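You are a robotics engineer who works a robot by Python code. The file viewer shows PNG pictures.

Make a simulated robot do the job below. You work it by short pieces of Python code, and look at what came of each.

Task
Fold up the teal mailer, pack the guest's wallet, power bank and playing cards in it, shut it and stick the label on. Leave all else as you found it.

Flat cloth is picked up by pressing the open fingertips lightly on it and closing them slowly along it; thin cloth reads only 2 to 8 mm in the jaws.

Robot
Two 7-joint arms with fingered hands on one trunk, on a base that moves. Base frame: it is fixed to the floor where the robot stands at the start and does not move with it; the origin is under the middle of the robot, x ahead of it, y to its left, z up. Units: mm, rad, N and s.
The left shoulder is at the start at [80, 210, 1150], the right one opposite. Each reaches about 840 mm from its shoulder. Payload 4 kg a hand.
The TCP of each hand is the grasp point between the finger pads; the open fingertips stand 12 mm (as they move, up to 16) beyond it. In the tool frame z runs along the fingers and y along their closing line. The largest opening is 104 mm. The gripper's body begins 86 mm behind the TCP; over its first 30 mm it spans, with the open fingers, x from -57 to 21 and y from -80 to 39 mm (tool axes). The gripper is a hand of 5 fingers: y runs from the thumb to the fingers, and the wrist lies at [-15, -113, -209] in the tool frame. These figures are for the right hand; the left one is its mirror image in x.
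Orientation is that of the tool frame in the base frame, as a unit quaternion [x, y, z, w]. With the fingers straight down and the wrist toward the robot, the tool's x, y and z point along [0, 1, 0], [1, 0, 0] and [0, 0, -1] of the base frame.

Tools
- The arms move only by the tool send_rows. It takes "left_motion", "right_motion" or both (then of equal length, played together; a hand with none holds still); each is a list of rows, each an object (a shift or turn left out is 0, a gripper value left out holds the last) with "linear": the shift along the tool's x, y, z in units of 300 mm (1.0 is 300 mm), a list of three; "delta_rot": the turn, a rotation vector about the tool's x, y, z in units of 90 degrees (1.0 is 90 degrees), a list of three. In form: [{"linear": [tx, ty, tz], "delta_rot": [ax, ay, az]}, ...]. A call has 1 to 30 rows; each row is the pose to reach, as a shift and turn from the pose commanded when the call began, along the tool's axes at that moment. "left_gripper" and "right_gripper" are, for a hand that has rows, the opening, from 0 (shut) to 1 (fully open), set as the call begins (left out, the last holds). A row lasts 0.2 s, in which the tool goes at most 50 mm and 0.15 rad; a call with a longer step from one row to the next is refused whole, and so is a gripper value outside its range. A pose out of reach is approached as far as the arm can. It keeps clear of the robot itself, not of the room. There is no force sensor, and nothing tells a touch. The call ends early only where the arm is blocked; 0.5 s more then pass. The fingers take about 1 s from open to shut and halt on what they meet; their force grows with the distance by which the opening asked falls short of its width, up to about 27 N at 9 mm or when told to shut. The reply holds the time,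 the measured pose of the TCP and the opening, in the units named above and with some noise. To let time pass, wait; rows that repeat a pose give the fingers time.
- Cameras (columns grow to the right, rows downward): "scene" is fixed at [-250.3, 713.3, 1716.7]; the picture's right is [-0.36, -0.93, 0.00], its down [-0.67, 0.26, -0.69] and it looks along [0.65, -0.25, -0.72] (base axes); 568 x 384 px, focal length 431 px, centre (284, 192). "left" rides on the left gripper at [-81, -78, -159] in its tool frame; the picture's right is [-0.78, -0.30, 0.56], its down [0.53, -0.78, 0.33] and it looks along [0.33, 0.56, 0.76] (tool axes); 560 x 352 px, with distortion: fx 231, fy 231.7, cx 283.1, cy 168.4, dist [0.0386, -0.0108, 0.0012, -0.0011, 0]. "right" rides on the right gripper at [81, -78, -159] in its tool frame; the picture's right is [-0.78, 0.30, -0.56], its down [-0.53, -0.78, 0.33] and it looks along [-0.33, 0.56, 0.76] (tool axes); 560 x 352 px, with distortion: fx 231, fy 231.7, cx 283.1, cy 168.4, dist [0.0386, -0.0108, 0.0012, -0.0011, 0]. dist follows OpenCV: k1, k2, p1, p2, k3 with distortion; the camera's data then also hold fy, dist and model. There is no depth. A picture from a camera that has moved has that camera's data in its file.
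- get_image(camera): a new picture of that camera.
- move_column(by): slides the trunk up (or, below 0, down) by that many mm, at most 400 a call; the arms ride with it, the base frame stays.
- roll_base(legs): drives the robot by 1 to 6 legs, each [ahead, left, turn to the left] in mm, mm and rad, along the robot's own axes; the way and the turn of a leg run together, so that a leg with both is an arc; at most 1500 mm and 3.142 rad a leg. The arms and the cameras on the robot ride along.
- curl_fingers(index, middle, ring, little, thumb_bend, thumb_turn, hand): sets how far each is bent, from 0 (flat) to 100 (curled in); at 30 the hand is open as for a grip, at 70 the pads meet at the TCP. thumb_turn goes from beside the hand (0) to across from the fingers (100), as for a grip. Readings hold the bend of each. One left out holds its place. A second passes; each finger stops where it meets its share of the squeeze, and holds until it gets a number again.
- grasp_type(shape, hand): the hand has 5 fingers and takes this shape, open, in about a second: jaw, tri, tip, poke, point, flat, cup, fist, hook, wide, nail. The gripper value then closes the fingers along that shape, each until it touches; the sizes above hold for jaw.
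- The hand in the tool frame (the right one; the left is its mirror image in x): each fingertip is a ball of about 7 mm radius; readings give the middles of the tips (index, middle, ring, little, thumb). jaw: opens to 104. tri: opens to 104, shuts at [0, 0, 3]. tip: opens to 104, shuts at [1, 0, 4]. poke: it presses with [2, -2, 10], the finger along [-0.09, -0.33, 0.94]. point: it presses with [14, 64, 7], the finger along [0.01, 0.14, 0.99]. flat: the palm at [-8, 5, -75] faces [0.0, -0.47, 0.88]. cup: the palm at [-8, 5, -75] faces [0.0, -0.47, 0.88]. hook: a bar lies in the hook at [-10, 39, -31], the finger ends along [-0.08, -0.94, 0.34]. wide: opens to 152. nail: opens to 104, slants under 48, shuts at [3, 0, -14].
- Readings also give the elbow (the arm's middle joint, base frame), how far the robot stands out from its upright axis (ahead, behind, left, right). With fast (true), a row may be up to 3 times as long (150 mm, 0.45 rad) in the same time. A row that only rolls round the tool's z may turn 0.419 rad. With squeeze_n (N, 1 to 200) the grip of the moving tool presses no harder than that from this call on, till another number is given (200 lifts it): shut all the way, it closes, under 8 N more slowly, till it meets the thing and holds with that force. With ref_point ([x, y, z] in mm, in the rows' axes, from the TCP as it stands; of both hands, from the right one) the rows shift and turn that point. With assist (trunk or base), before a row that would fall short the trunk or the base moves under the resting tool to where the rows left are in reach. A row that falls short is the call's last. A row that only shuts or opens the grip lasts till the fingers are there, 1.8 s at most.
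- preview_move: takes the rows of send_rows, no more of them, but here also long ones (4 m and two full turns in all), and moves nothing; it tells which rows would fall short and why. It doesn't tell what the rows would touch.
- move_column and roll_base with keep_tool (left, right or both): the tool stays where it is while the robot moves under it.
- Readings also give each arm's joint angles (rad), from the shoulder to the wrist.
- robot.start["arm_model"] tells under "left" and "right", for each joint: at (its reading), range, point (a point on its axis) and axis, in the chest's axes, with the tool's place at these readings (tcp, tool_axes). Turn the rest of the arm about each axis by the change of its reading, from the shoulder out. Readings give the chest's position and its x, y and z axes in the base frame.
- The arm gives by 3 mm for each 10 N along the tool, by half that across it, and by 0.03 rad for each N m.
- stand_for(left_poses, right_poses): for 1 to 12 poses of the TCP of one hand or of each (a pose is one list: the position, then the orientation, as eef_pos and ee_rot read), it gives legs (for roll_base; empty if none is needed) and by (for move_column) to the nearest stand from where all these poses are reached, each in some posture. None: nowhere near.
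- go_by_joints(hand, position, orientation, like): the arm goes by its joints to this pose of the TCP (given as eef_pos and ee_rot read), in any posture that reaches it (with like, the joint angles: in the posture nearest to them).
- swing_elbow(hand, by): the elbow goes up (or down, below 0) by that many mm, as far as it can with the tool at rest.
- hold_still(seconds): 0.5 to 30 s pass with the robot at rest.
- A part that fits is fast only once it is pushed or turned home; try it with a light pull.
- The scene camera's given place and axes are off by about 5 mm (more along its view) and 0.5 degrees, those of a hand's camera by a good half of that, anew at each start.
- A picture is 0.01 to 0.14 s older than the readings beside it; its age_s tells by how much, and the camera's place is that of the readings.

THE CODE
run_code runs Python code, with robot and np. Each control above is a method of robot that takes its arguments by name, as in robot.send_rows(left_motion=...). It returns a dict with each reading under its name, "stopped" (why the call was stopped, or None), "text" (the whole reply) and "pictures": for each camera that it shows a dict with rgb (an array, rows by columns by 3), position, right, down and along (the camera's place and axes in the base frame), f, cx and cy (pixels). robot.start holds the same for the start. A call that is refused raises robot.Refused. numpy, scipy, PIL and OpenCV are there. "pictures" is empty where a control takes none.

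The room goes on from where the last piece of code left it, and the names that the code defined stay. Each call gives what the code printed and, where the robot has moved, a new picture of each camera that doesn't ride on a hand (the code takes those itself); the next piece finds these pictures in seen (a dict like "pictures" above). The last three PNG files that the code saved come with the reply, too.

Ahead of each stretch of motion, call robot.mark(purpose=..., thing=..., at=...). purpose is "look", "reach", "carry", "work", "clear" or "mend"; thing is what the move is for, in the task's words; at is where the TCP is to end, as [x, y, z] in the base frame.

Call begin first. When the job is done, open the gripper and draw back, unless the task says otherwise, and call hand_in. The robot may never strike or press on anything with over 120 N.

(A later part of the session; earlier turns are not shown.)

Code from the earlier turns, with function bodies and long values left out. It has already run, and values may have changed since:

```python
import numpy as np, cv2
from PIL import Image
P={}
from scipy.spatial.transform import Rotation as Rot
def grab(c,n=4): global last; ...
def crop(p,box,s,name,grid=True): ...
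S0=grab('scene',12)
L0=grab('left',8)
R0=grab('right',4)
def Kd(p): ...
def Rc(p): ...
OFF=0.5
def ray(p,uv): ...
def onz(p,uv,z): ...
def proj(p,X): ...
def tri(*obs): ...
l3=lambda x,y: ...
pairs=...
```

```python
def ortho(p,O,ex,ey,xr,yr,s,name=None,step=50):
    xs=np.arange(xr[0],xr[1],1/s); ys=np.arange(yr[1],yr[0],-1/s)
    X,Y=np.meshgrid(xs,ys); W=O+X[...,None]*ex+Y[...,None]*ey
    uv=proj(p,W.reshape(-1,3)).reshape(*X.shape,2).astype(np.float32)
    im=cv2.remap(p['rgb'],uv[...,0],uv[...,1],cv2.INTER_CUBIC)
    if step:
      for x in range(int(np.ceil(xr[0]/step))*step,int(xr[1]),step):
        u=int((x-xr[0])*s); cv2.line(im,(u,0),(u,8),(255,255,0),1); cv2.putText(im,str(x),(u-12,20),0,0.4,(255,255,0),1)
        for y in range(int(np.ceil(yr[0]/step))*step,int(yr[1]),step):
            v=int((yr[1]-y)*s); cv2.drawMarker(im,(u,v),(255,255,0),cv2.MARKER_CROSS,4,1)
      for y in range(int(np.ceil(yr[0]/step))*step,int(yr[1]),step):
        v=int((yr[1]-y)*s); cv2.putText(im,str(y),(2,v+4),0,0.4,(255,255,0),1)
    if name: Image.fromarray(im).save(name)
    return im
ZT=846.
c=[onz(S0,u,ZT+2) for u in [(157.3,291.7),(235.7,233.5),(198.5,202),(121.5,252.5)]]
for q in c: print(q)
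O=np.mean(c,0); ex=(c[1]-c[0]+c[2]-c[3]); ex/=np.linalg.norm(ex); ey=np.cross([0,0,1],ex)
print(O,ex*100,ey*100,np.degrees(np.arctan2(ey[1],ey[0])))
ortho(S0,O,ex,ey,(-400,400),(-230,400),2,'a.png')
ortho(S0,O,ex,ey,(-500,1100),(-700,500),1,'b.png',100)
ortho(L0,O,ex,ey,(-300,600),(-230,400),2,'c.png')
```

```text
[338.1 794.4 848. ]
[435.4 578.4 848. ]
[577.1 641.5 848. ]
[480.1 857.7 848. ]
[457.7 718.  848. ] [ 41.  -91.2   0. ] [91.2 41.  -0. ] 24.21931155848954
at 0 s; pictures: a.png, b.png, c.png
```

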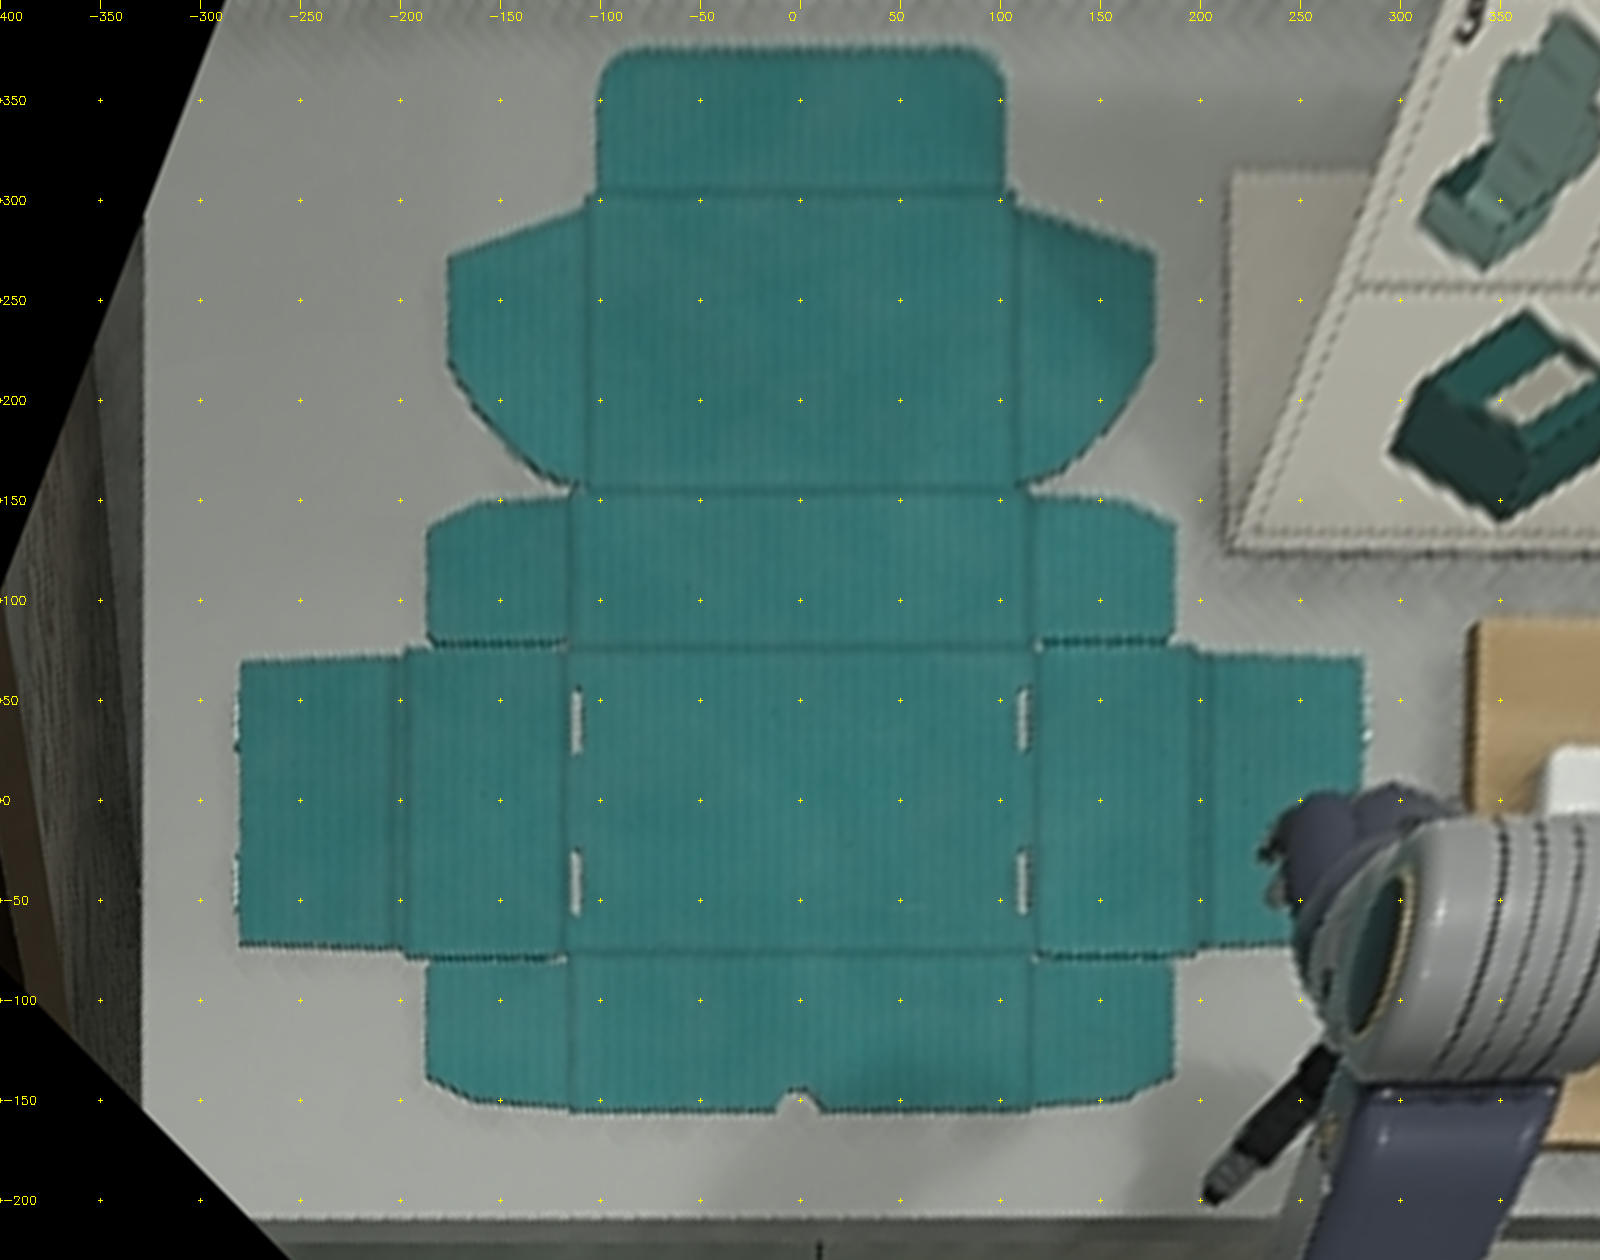

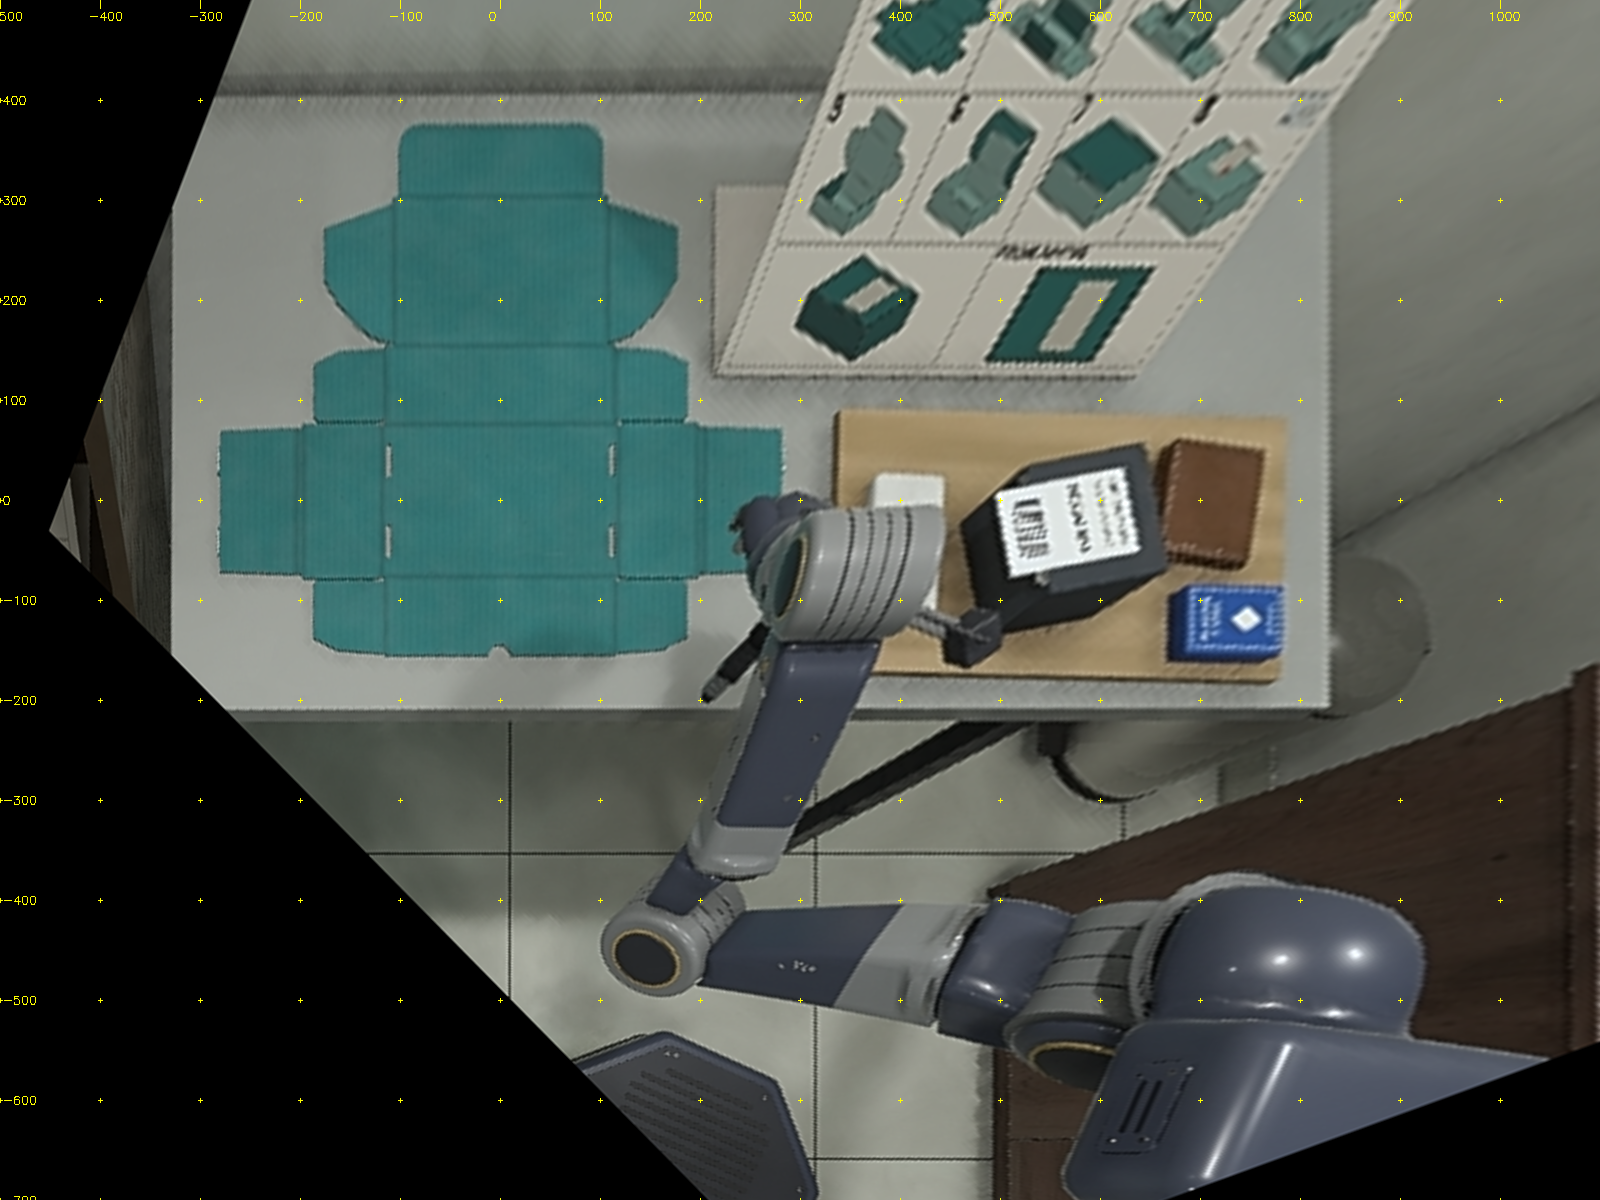

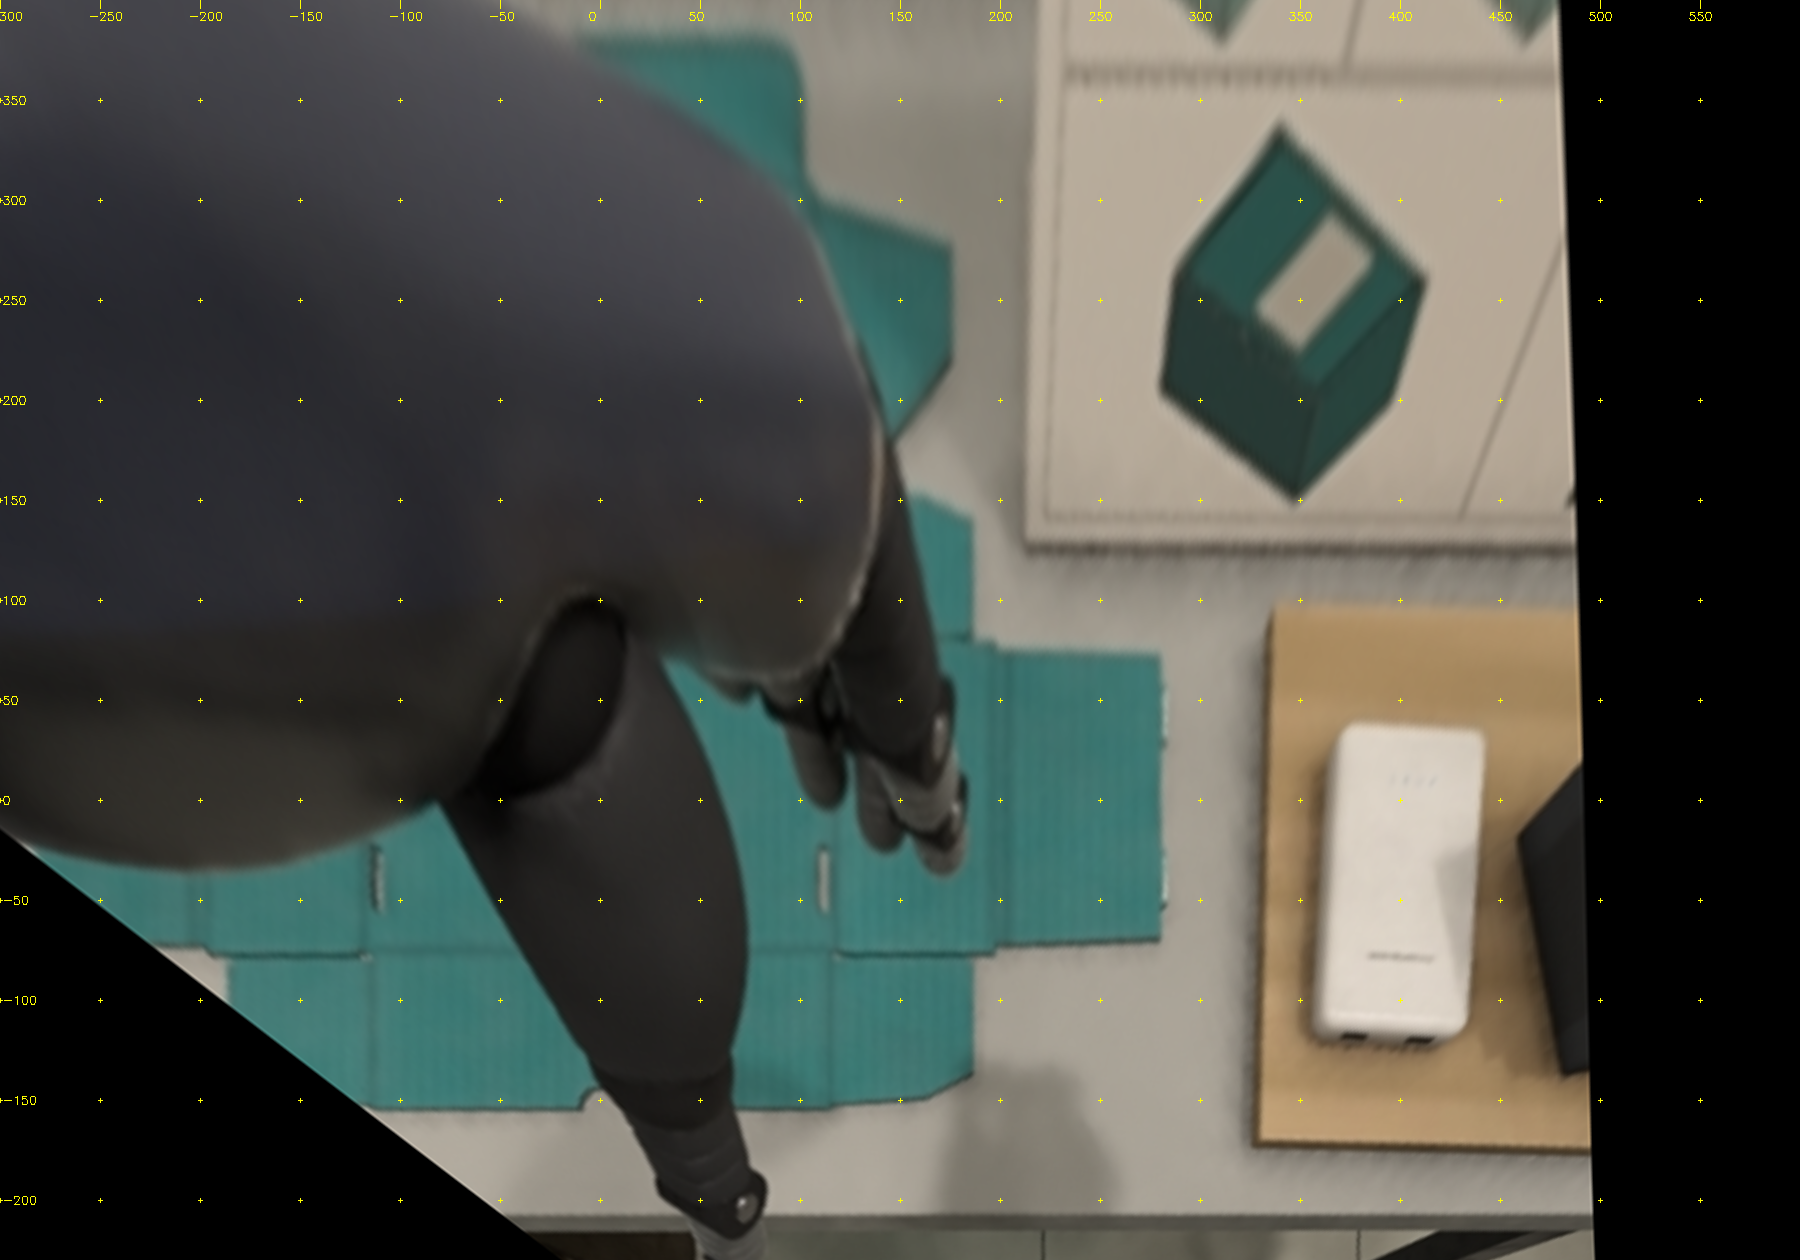

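```python
ez=np.array([0,0,1.]); O=np.array([O[0],O[1],ZT]); RT=np.stack([ex,ey,ez],1)
toB=lambda p:O+np.asarray(p,float)@RT.T
toT=lambda p:(np.asarray(p,float)-O)@RT
g=dict(S0); g['rgb']=(255*(S0['rgb']/255.)**0.6).astype(np.uint8)
ortho(g,O-ez*ZT,ex,ey,(-700,1500),(-1200,700),0.6,'a.png',200)
# card plane
def cardrect(p,cs,name,W=1260,H=891):
    M=cv2.getPerspectiveTransform(np.float32([[0,0],[W,0],[W,H],[0,H]]),np.float32(cs))
    Image.fromarray(cv2.warpPerspective(p['rgb'],M,(W,H),flags=cv2.INTER_CUBIC|cv2.WARP_INVERSE_MAP)).save(name)
cardrect(S0,[(166.7,77.2),(280.5,25),(312.2,114.5),(214.5,176)],'b.png')
g=dict(L0); g['rgb']=(255*(L0['rgb']/255.)**0.6).astype(np.uint8)
crop(g,(200,220,400,352),7,'c.png')
print(toT(S0['position']),toT([0,0,0]))
print(toT(onz(S0,(312.2,114.5),ZT)),toT(onz(S0,(214.5,176),ZT)))
for uv,X in [((166.7,77.2),213),((280.5,25),635)]:
    o,v=ray(S0,uv); o=toT(o); v=v@RT; print(o+v*(X-o[0])/v[0])
```

```text
[-286.1 -647.6  870.7] [ 467.1 -711.9 -846. ]
[637.6 126.4   0. ] [215.4 128.    0. ]
[213.  275.4 262.6]
[635.  273.3 264.7]
at 0 s; pictures: a.png, b.png, c.png
```

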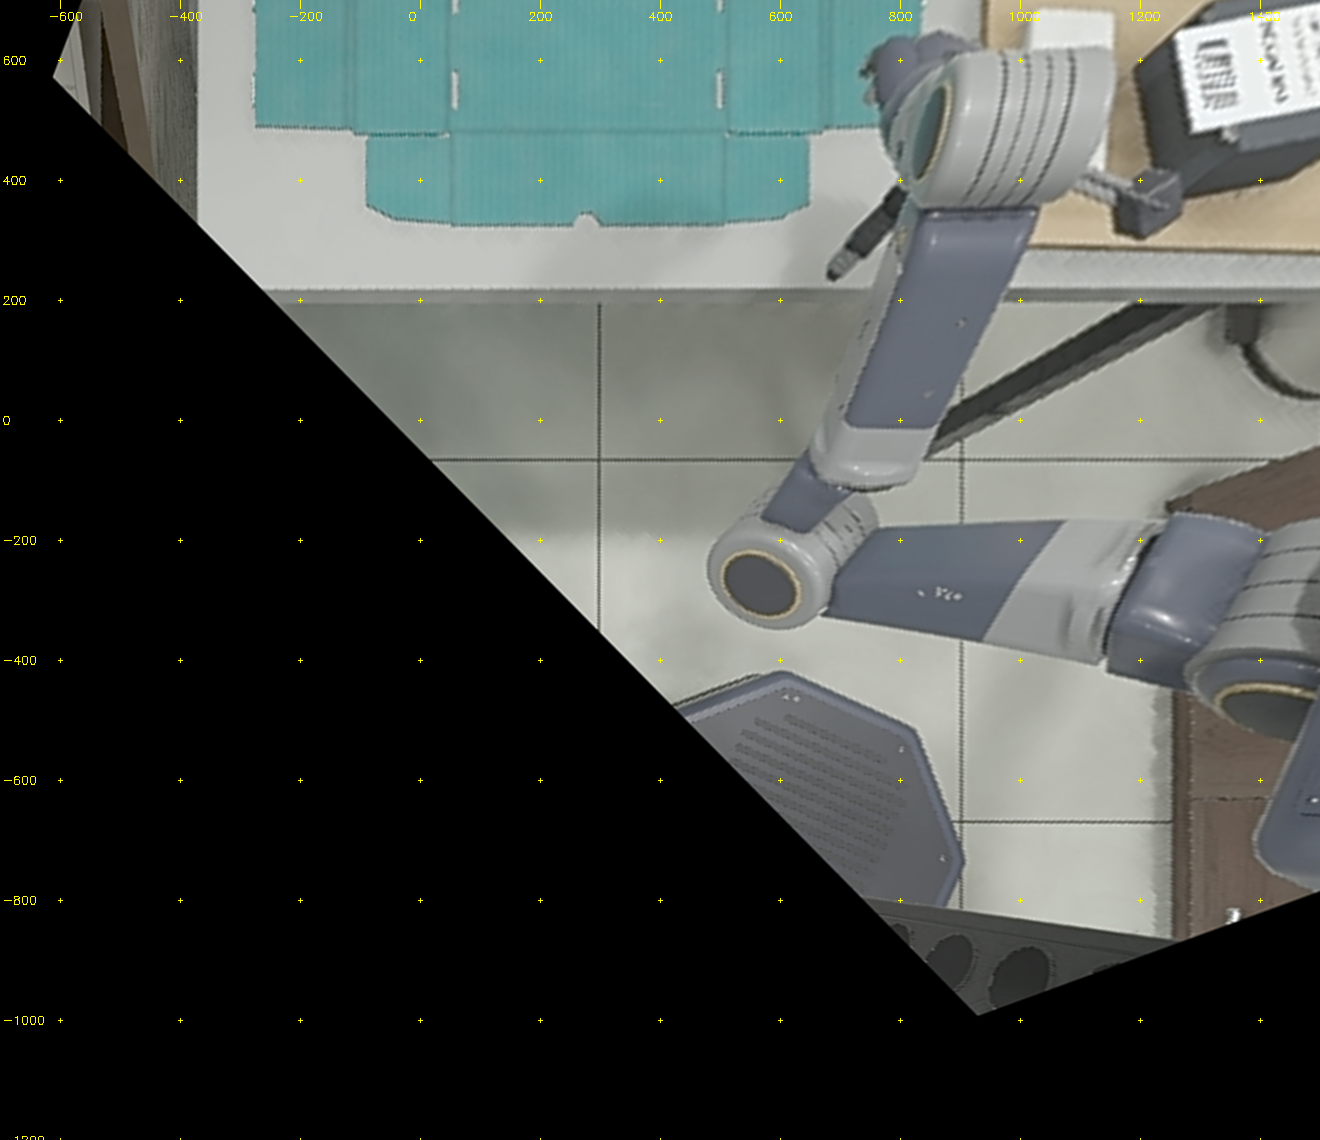

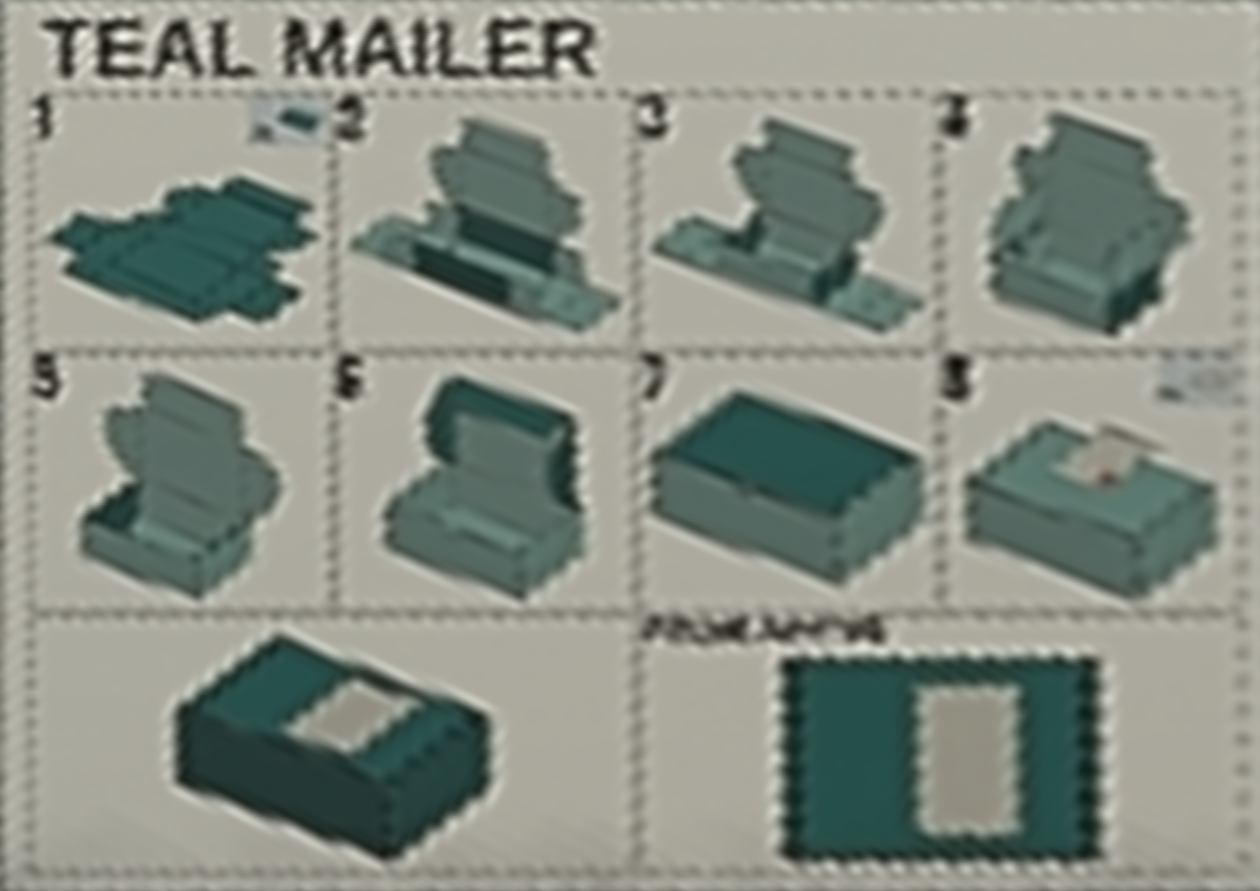

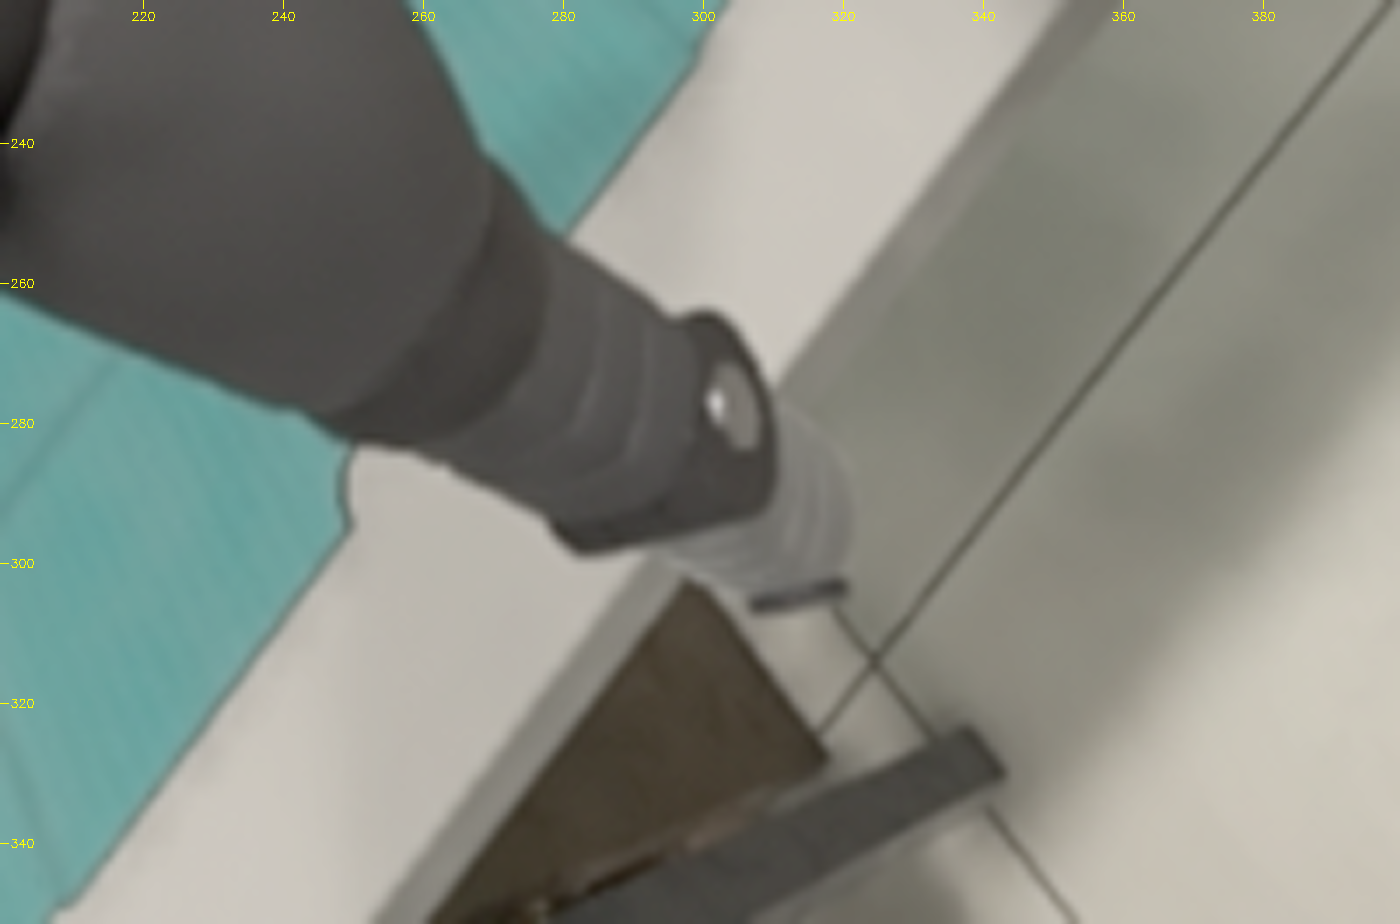

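```python
from scipy.optimize import least_squares
print('cab corner',toT(onz(L0,(318,328),0)),toT(onz(L0,(299,302),0)),'leg',toT(onz(L0,(340,326),0)))
AM=robot.start['arm_model']
def fk(h,q):
    m=AM[h]; R=np.eye(3); t=np.zeros(3); pts=[]
    for i in range(7):
        a=np.array(m['axis'][i]); a/=np.linalg.norm(a); p=np.array(m['point'][i])
        pts.append(R@p+t)
        Ri=Rot.from_rotvec(a*(q[i]-m['at'][i])).as_matrix()
        t=R@(p-Ri@p)+t; R=R@Ri
    return R@np.array(m['tcp'])+t, R@np.array(m['tool_axes']).T, np.array(pts)
RC=np.array([[0,-1,0],[1,0,0],[0,0,1.]])  # chest axes in T when facing +Y
def ik(h,pT,R,stand,q0=None,w=3):
    pc=RC.T@(np.array(pT)-np.array(stand)); Rc_=RC.T@R
    rg=np.array(AM[h]['range']); qn=np.array([0.8,0.7,-0.7,1.4,0.7,-1.0,0.0])
    if q0 is None: q0=qn
    def f(q):
        p,Rr,_=fk(h,q); return np.r_[p-pc,200*Rot.from_matrix(Rr.T@Rc_).as_rotvec(),w*((q-rg.mean(1))/(np.ptp(rg,axis=1)/2))**3]
    s=least_squares(f,np.clip(q0,rg[:,0]+.01,rg[:,1]-.01),bounds=(rg[:,0],rg[:,1]))
    p,Rr,pts=fk(h,s.x)
    return s.x,np.linalg.norm(s.fun[:6]),pts@RC.T+stand
def Rz(d): return Rot.from_euler('z',d,degrees=True).as_matrix()
def Rx(d): return Rot.from_euler('x',d,degrees=True).as_matrix()
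def Ry(d): return Rot.from_euler('y',d,degrees=True).as_matrix()
RD=np.array([[-1,0,0],[0,1,0],[0,0,-1.]])  # tool down, y = +Y, in T
def ori(yaw=0,pitch=0,roll=0):
    # yaw: to the left; pitch: fingers forward; roll about the heading
    return Rz(yaw)@Ry(roll)@Rx(pitch)@RD
TH=np.array([0,-60,2.])
tests=[('left',[-160,190,7],ori(-50,50),TH),('left',[-95,20,95],Rx(60)@ori(-70,50),TH),
('right',[30,-160,7],ori(20,45),TH),('right',[30,-30,60],ori(20,10),TH),('right',[60,-20,7],ori(40,0),np.zeros(3)),
('right',[115,0,50],ori(90,0),np.zeros(3)),('left',[-115,0,50],ori(-90,0),np.zeros(3)),('right',[170,-80,7],ori(45,45),TH),('right',[150,0,50],ori(0,0),np.zeros(3)),('right',[400,-40,15],ori(90,0),np.zeros(3))]
for st in [(0,-470,304+100),(0,-470,304+200),(0,-520,304+100)]:
    print(st)
    for h,p,R,rp in tests:
        q,e,pts=ik(h,np.array(p)-R@rp,R,np.array(st))
        print('  ',h,p,np.round(q,2).tolist(),round(e,1),'elb',pts[3],'wr',pts[5])
```

```text
cab corner [-376.2  -75.7 -846. ] [-377.4   59.7 -846. ] leg [-287.5 -138.1 -846. ]
(0, -470, 404)
   left [-160, 190, 7] [0.14, 0.75, 0.3, 0.54, 1.43, -1.17, -1.87] 0.0 elb [-230.  -203.   171.5] wr [-319.9   75.4  101.8]
   left [-95, 20, 95] [0.65, 0.12, -0.46, 1.37, 1.9, -1.57, -2.67] 0.0 elb [-227.1 -383.7  104.3] wr [-284.4  -88.5   96.5]
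   right [30, -160, 7] [-0.59, -0.59, -0.2, 1.93, 1.3, 0.44, -1.34] 0.0 elb [ 316.4 -542.4  166.1] wr [ 108.2 -330.7  118.6]
   right [30, -30, 60] [-0.51, 0.25, 0.07, 1.78, -0.08, -1.21, 0.08] 0.0 elb [ 183.1 -345.6  108.4] wr [  74.7 -108.8  258.7]
   right [60, -20, 7] [0.65, 0.24, -1.02, 1.74, 0.39, -1.24, -0.29] 0.0 elb [ 261.2 -353.3  110.4] wr [144.5 -97.3 216.2]
   right [115, 0, 50] [0.79, 1.0, -1.44, 1.4, 1.55, -1.26, -1.09] 0.0 elb [ 403.1 -229.   241.1] wr [228.5  15.  259.3]
   left [-115, 0, 50] [0.79, 1.0, -1.44, 1.4, 1.55, -1.26, -1.09] 0.0 elb [-402.7 -229.4  241.3] wr [-228.4   15.   259.2]
   right [170, -80, 7] [-0.24, -0.27, 0.56, 1.73, 1.59, -1.09, -1.58] 0.0 elb [ 222.9 -488.6  119.6] wr [ 313.  -201.7  118.6]
   right [150, 0, 50] [-0.61, 0.16, 0.49, 1.9, -0.14, -1.4, 0.07] 0.0 elb [ 184.4 -371.1  105.4] wr [ 165.  -113.5  259.2]
   right [400, -40, 15] [1.22, 1.12, -1.51, 0.99, 1.79, -1.54, -1.85] 0.0 elb [ 470.9 -318.5  273.4] wr [513.4 -25.  224.3]
(0, -470, 504)
   left [-160, 190, 7] [0.2, 0.86, 0.81, 0.03, 1.05, -1.11, -2.31] 18.9 elb [-238.8 -174.8  298.6] wr [-308.2   57.   120. ]
   left [-95, 20, 95] [0.37, 0.17, -0.16, 0.96, 1.85, -1.68, -3.0] 0.1 elb [-224.5 -362.4  205.5] wr [-284.4  -88.6   96.6]
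   right [30, -160, 7] [-0.62, -0.49, -0.17, 1.54, 0.87, 0.58, -0.81] 0.0 elb [ 305.  -517.7  247.8] wr [ 108.1 -330.7  118.6]
   right [30, -30, 60] [-0.32, 0.13, -0.14, 1.56, -0.09, -0.87, 0.15] 0.0 elb [ 207.1 -373.2  204.1] wr [  74.7 -108.8  258.8]
   right [60, -20, 7] [0.36, 0.09, -0.63, 1.47, 0.36, -0.97, -0.53] 0.0 elb [ 224.9 -386.7  203.9] wr [144.5 -97.3 216.2]
   right [115, 0, 50] [0.73, 0.76, -1.35, 1.18, 1.37, -1.22, -1.31] 0.0 elb [ 361.3 -253.5  284.3] wr [228.5  15.  259.3]
   left [-115, 0, 50] [0.74, 0.76, -1.35, 1.18, 1.38, -1.22, -1.31] 0.0 elb [-360.9 -253.8  284.5] wr [-228.4   15.   259.2]
   right [170, -80, 7] [0.04, -0.18, 0.35, 1.36, 1.64, -1.17, -1.93] 0.0 elb [ 200.7 -464.4  212.4] wr [ 313.  -201.7  118.6]
   right [150, 0, 50] [-0.29, 0.02, 0.13, 1.67, -0.11, -1.05, 0.18] 0.0 elb [ 211.7 -405.3  203.8] wr [ 165.  -113.5  259.2]
   right [400, -40, 15] [1.08, 0.93, -1.35, 0.68, 1.59, -1.48, -2.07] 0.0 elb [ 428.7 -296.8  320.7] wr [513.4 -25.  224.3]
(0, -520, 404)
   left [-160, 190, 7] [0.19, 1.04, 0.77, 0.03, 1.01, -1.1, -2.11] 7.1 elb [-243.5 -192.8  239.8] wr [-315.3   67.3  107. ]
   left [-95, 20, 95] [0.34, 0.27, -0.18, 1.19, 1.9, -1.55, -2.7] 0.1 elb [-233.8 -384.7  110.2] wr [-284.4  -88.5   96.5]
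   right [30, -160, 7] [-0.04, -0.52, -0.39, 1.87, 0.83, 0.07, -1.01] 0.0 elb [ 224.2 -606.1  152.4] wr [ 108.2 -330.7  118.6]
   right [30, -30, 60] [0.27, 0.53, -0.91, 1.6, 0.14, -1.15, 0.38] 0.0 elb [ 263.1 -310.4  139.2] wr [  74.7 -108.8  258.7]
   right [60, -20, 7] [0.64, 0.53, -1.17, 1.56, 0.58, -1.12, -0.13] 0.0 elb [ 311.5 -335.9  141.7] wr [144.5 -97.3 216.2]
   right [115, 0, 50] [0.63, 1.05, -1.33, 1.16, 1.59, -1.29, -1.19] 0.0 elb [ 377.9 -245.7  250.1] wr [228.5  15.  259.3]
   left [-115, 0, 50] [0.63, 1.05, -1.33, 1.16, 1.59, -1.29, -1.2] 0.0 elb [-377.5 -246.   250.3] wr [-228.4   15.   259.2]
   right [170, -80, 7] [-0.48, -0.1, 0.81, 1.61, 1.5, -1.11, -1.53] 0.0 elb [ 217.4 -486.6  106.9] wr [ 313.  -201.7  118.6]
   right [150, 0, 50] [0.62, 0.46, -0.99, 1.72, 0.13, -1.37, 0.45] 0.0 elb [ 295.9 -351.6  130.6] wr [ 165.  -113.5  259.2]
   right [400, -40, 15] [1.01, 1.14, -1.38, 0.73, 1.76, -1.57, -1.91] 0.0 elb [ 450.1 -314.4  275.4] wr [513.4 -25.  224.3]
at 0 s; pictures: none, as the robot has not moved
```

```python
def qR(q): return Rot.from_quat(q).as_matrix()
r0=robot.start
Rl=qR(r0['left_ee_rot']); pl=np.array(r0['left_eef_pos'])
g=dict(L0); g['rgb']=(255*(L0['rgb']/255.)**0.6).astype(np.uint8)
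ortho(g,pl+Rl[:,0]*-2,Rl[:,1],-Rl[:,2],(-110,100),(-30,170),6,'a.png',10)
g=dict(S0); g['rgb']=(255*(S0['rgb']/255.)**0.6).astype(np.uint8)
crop(g,(0,220,120,384),6,'b.png')
crop(g,(480,10,568,120),9,'c.png')
for uv in [(0,262),(0,300),(0,320),(0,340),(30,384),(60,384)]:
    o,v=ray(S0,uv); o=toT(o); v=v@RT; print(uv,o+v*(-376-o[0])/v[0])
```

```text
(0, 262) [-376.   895.  -602.6]
(0, 300) [-376.   127.6   33.3]
(0, 320) [-376.   -43.9  175.4]
(0, 340) [-376.  -158.5  270.4]
(30, 384) [-376.  -231.9  241.4]
(60, 384) [-376.   -70.7  -71.3]
at 0 s; pictures: a.png, b.png, c.png
```

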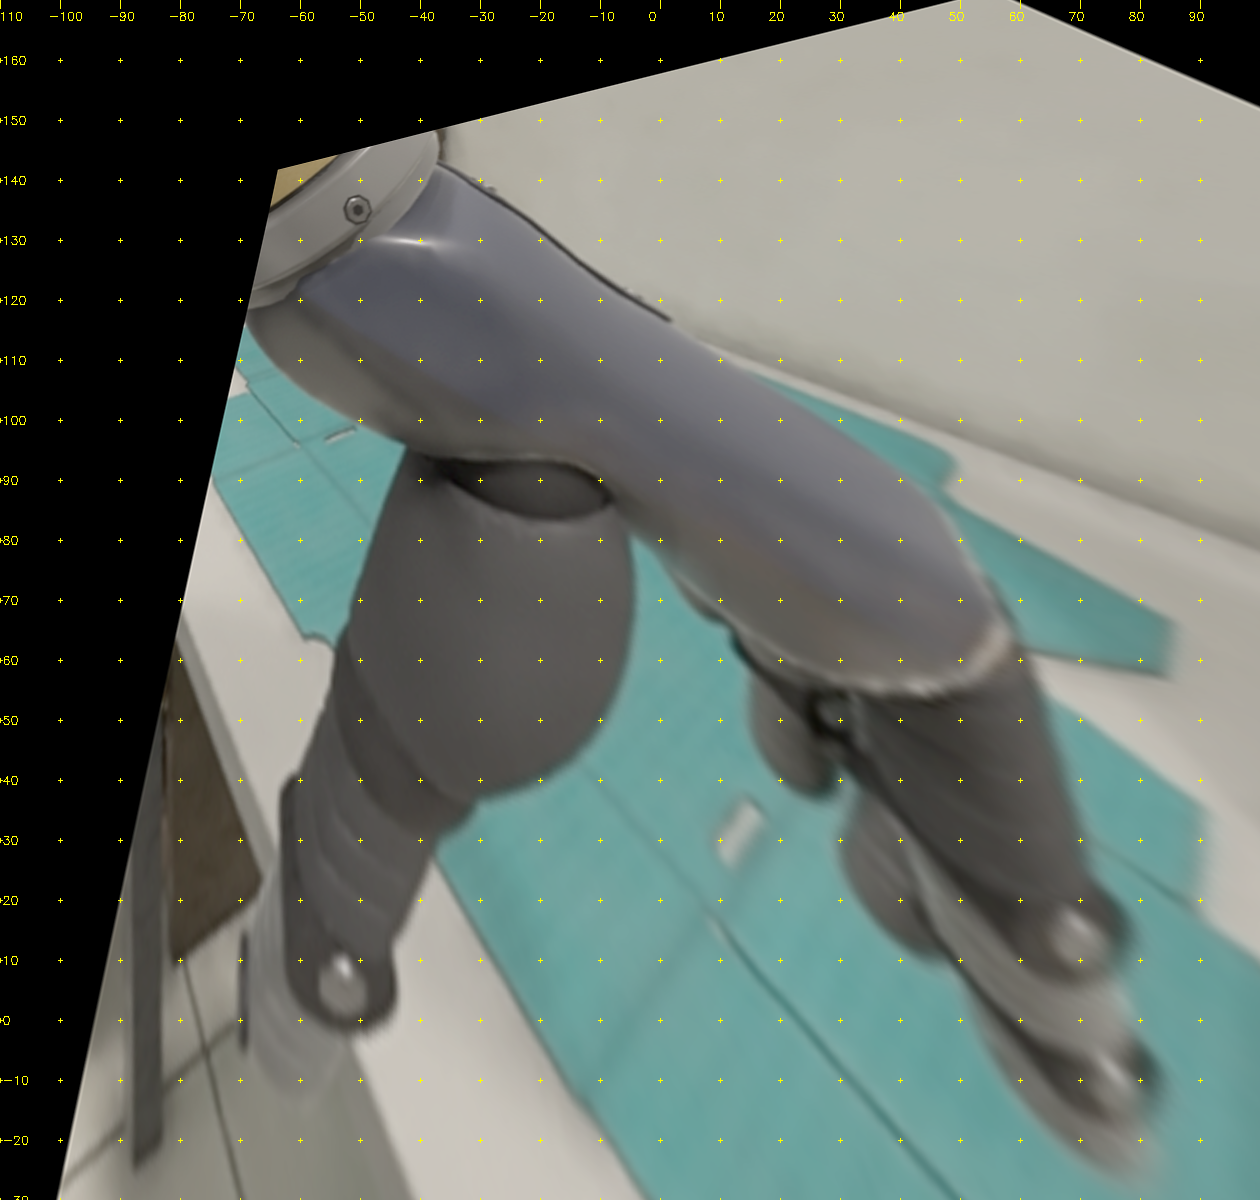

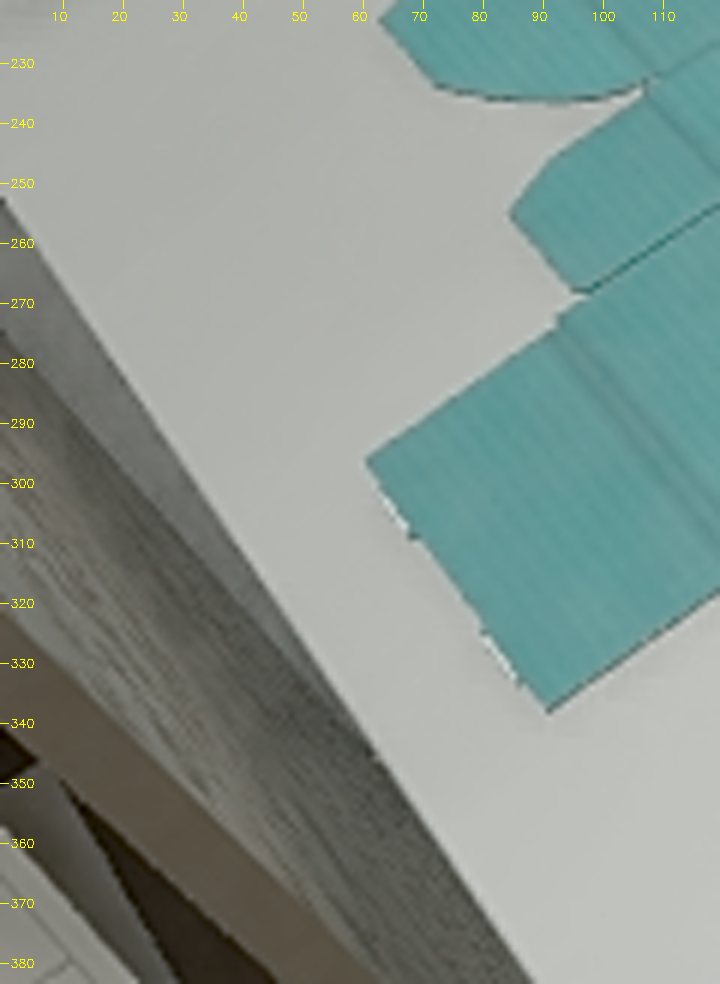

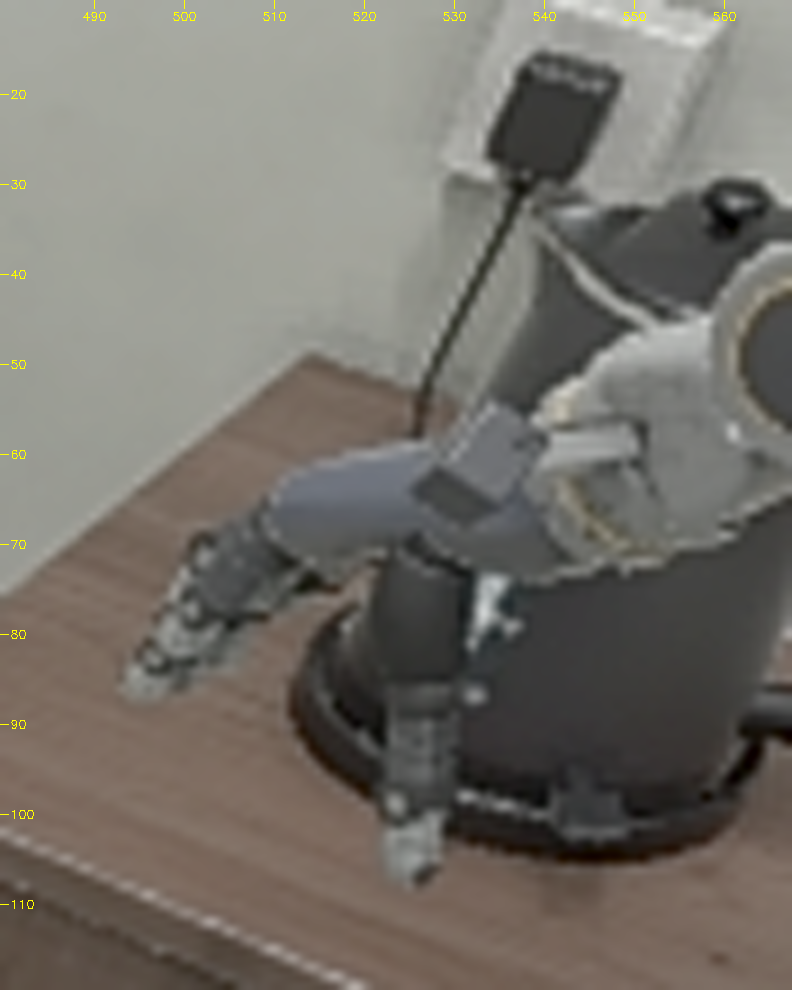

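```python
ST={}
def upd(r):
    for k,v in r.items():
        if k not in('text','pictures'): ST[k]=v
    return r
upd(robot.start)
HD=np.arctan2(ey[1],ey[0])
def leg_to(XY,hd=None):
    x,y,h=ST['robot x, y, heading']; t=toB([XY[0],XY[1],0])[:2]; th=(HD if hd is None else hd)-h
    d=np.array([[np.cos(h),np.sin(h)],[-np.sin(h),np.cos(h)]])@(t-[x,y])
    if abs(th)>1e-4:
        V=np.array([[np.sin(th),-(1-np.cos(th))],[1-np.cos(th),np.sin(th)]])/th; d=np.linalg.solve(V,d)
    return [float(d[0]),float(d[1]),float(th)]
def meas(h):
    return toT(ST[h+'_eef_pos']),RT.T@qR(ST[h+'_ee_rot'])
def show():
    x,y,h=ST['robot x, y, heading']; print('base',toT([x,y,ZT])[:2],round(np.degrees(h-HD),2),'chest z',round(ST['chest position'][2]-ZT,1))
    for h in('left','right'):
        print(h,meas(h)[0],'w',ST[h+'_width'],'elb',toT(ST[h+'_elbow']),'q',ST[h+'_joint angles'])
robot.mark(purpose='reach',thing='teal mailer',at=toB([326,3,178]).tolist())
r=upd(robot.move_column(by=50)); print(r['stopped'])
lg=leg_to((0,-540)); print(lg)
r=upd(robot.roll_base(legs=[lg])); print(r['text']); show()
```

```text
None
[72.15270824852678, 495.50857312978525, 0.4217067292619617]
t: 4.6
left_eef_pos: [63.0, 1070.7, 1038.4]
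left_ee_rot: [0.541, 0.841, -0.001, 0.001]
left_width: 103.6
left_shape: jaw
left_bend: [30.0, 30.0, 30.0, 30.0, 30.0, 97.0]
left_fingertips: [[-5.6, 57.4, 3.2], [10.5, 59.5, 3.9], [27.8, 60.2, -0.8], [43.1, 56.7, -18.8], [0.9, -59.7, 2.0]]
left_joint angles: [1.468, 0.843, -0.4, 1.852, 1.014, -2.012, -0.387]
left_elbow: [-120.6, 908.9, 987.2]
right_eef_pos: [597.6, 413.6, 1025.6]
right_ee_rot: [0.54, 0.842, -0.001, 0.0]
right_width: 103.4
right_shape: jaw
right_bend: [30.0, 30.0, 30.0, 30.0, 30.0, 97.0]
right_fingertips: [[6.3, 58.1, 2.9], [-11.3, 58.9, 3.3], [-27.7, 58.3, 0.3], [-44.3, 57.6, -18.7], [0.1, -59.7, 2.7]]
right_joint angles: [0.859, 0.972, -0.691, 1.67, 0.688, -1.695, 0.15]
right_elbow: [343.0, 215.4, 1018.9]
trunk travel left (down, up): [-575.0, 265.0]
robot x, y, heading: [-31.4, 485.2, 0.43]
stands out: [619.0, 270.0, 555.0, 466.0]
chest position: [-28.7, 489.2, 1200.4]
chest axes: [[0.9095, 0.4156, -0.0021], [-0.4156, 0.9095, -0.0011], [0.0014, 0.0019, 1.0]]
base [  11.7 -541.5] 0.42 chest z 354.4
left [-483.5 -215.3  192.4] w 103.6 elb [-411.3 -449.1  141.2] q [1.468, 0.843, -0.4, 1.852, 1.014, -2.012, -0.387]
right [335.    2.7 179.6] w 103.4 elb [ 411.4 -310.8  172.9] q [0.859, 0.972, -0.691, 1.67, 0.688, -1.695, 0.15]
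at 5 s; pictures: scene
```

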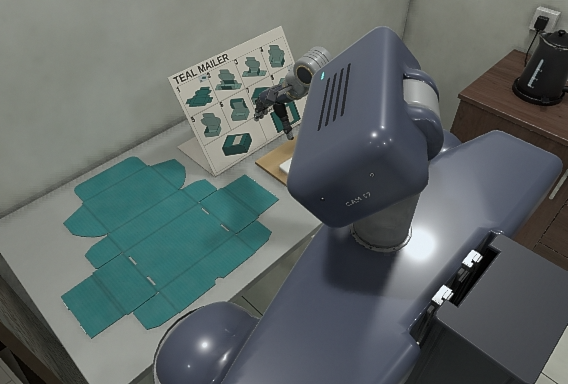

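```python
S1=grab('scene',6); L1=grab('left',6); R1=grab('right',10)
crop(L1,(0,0,560,352),3,'a.png',False); crop(R1,(0,0,560,352),3,'b.png',False)
print(toT(R1['position']),toT(L1['position']))
```

```text
[253.8 -76.4 337.3] [-401.8 -292.4  352.8]
at 5 s; pictures: a.png, b.png
```

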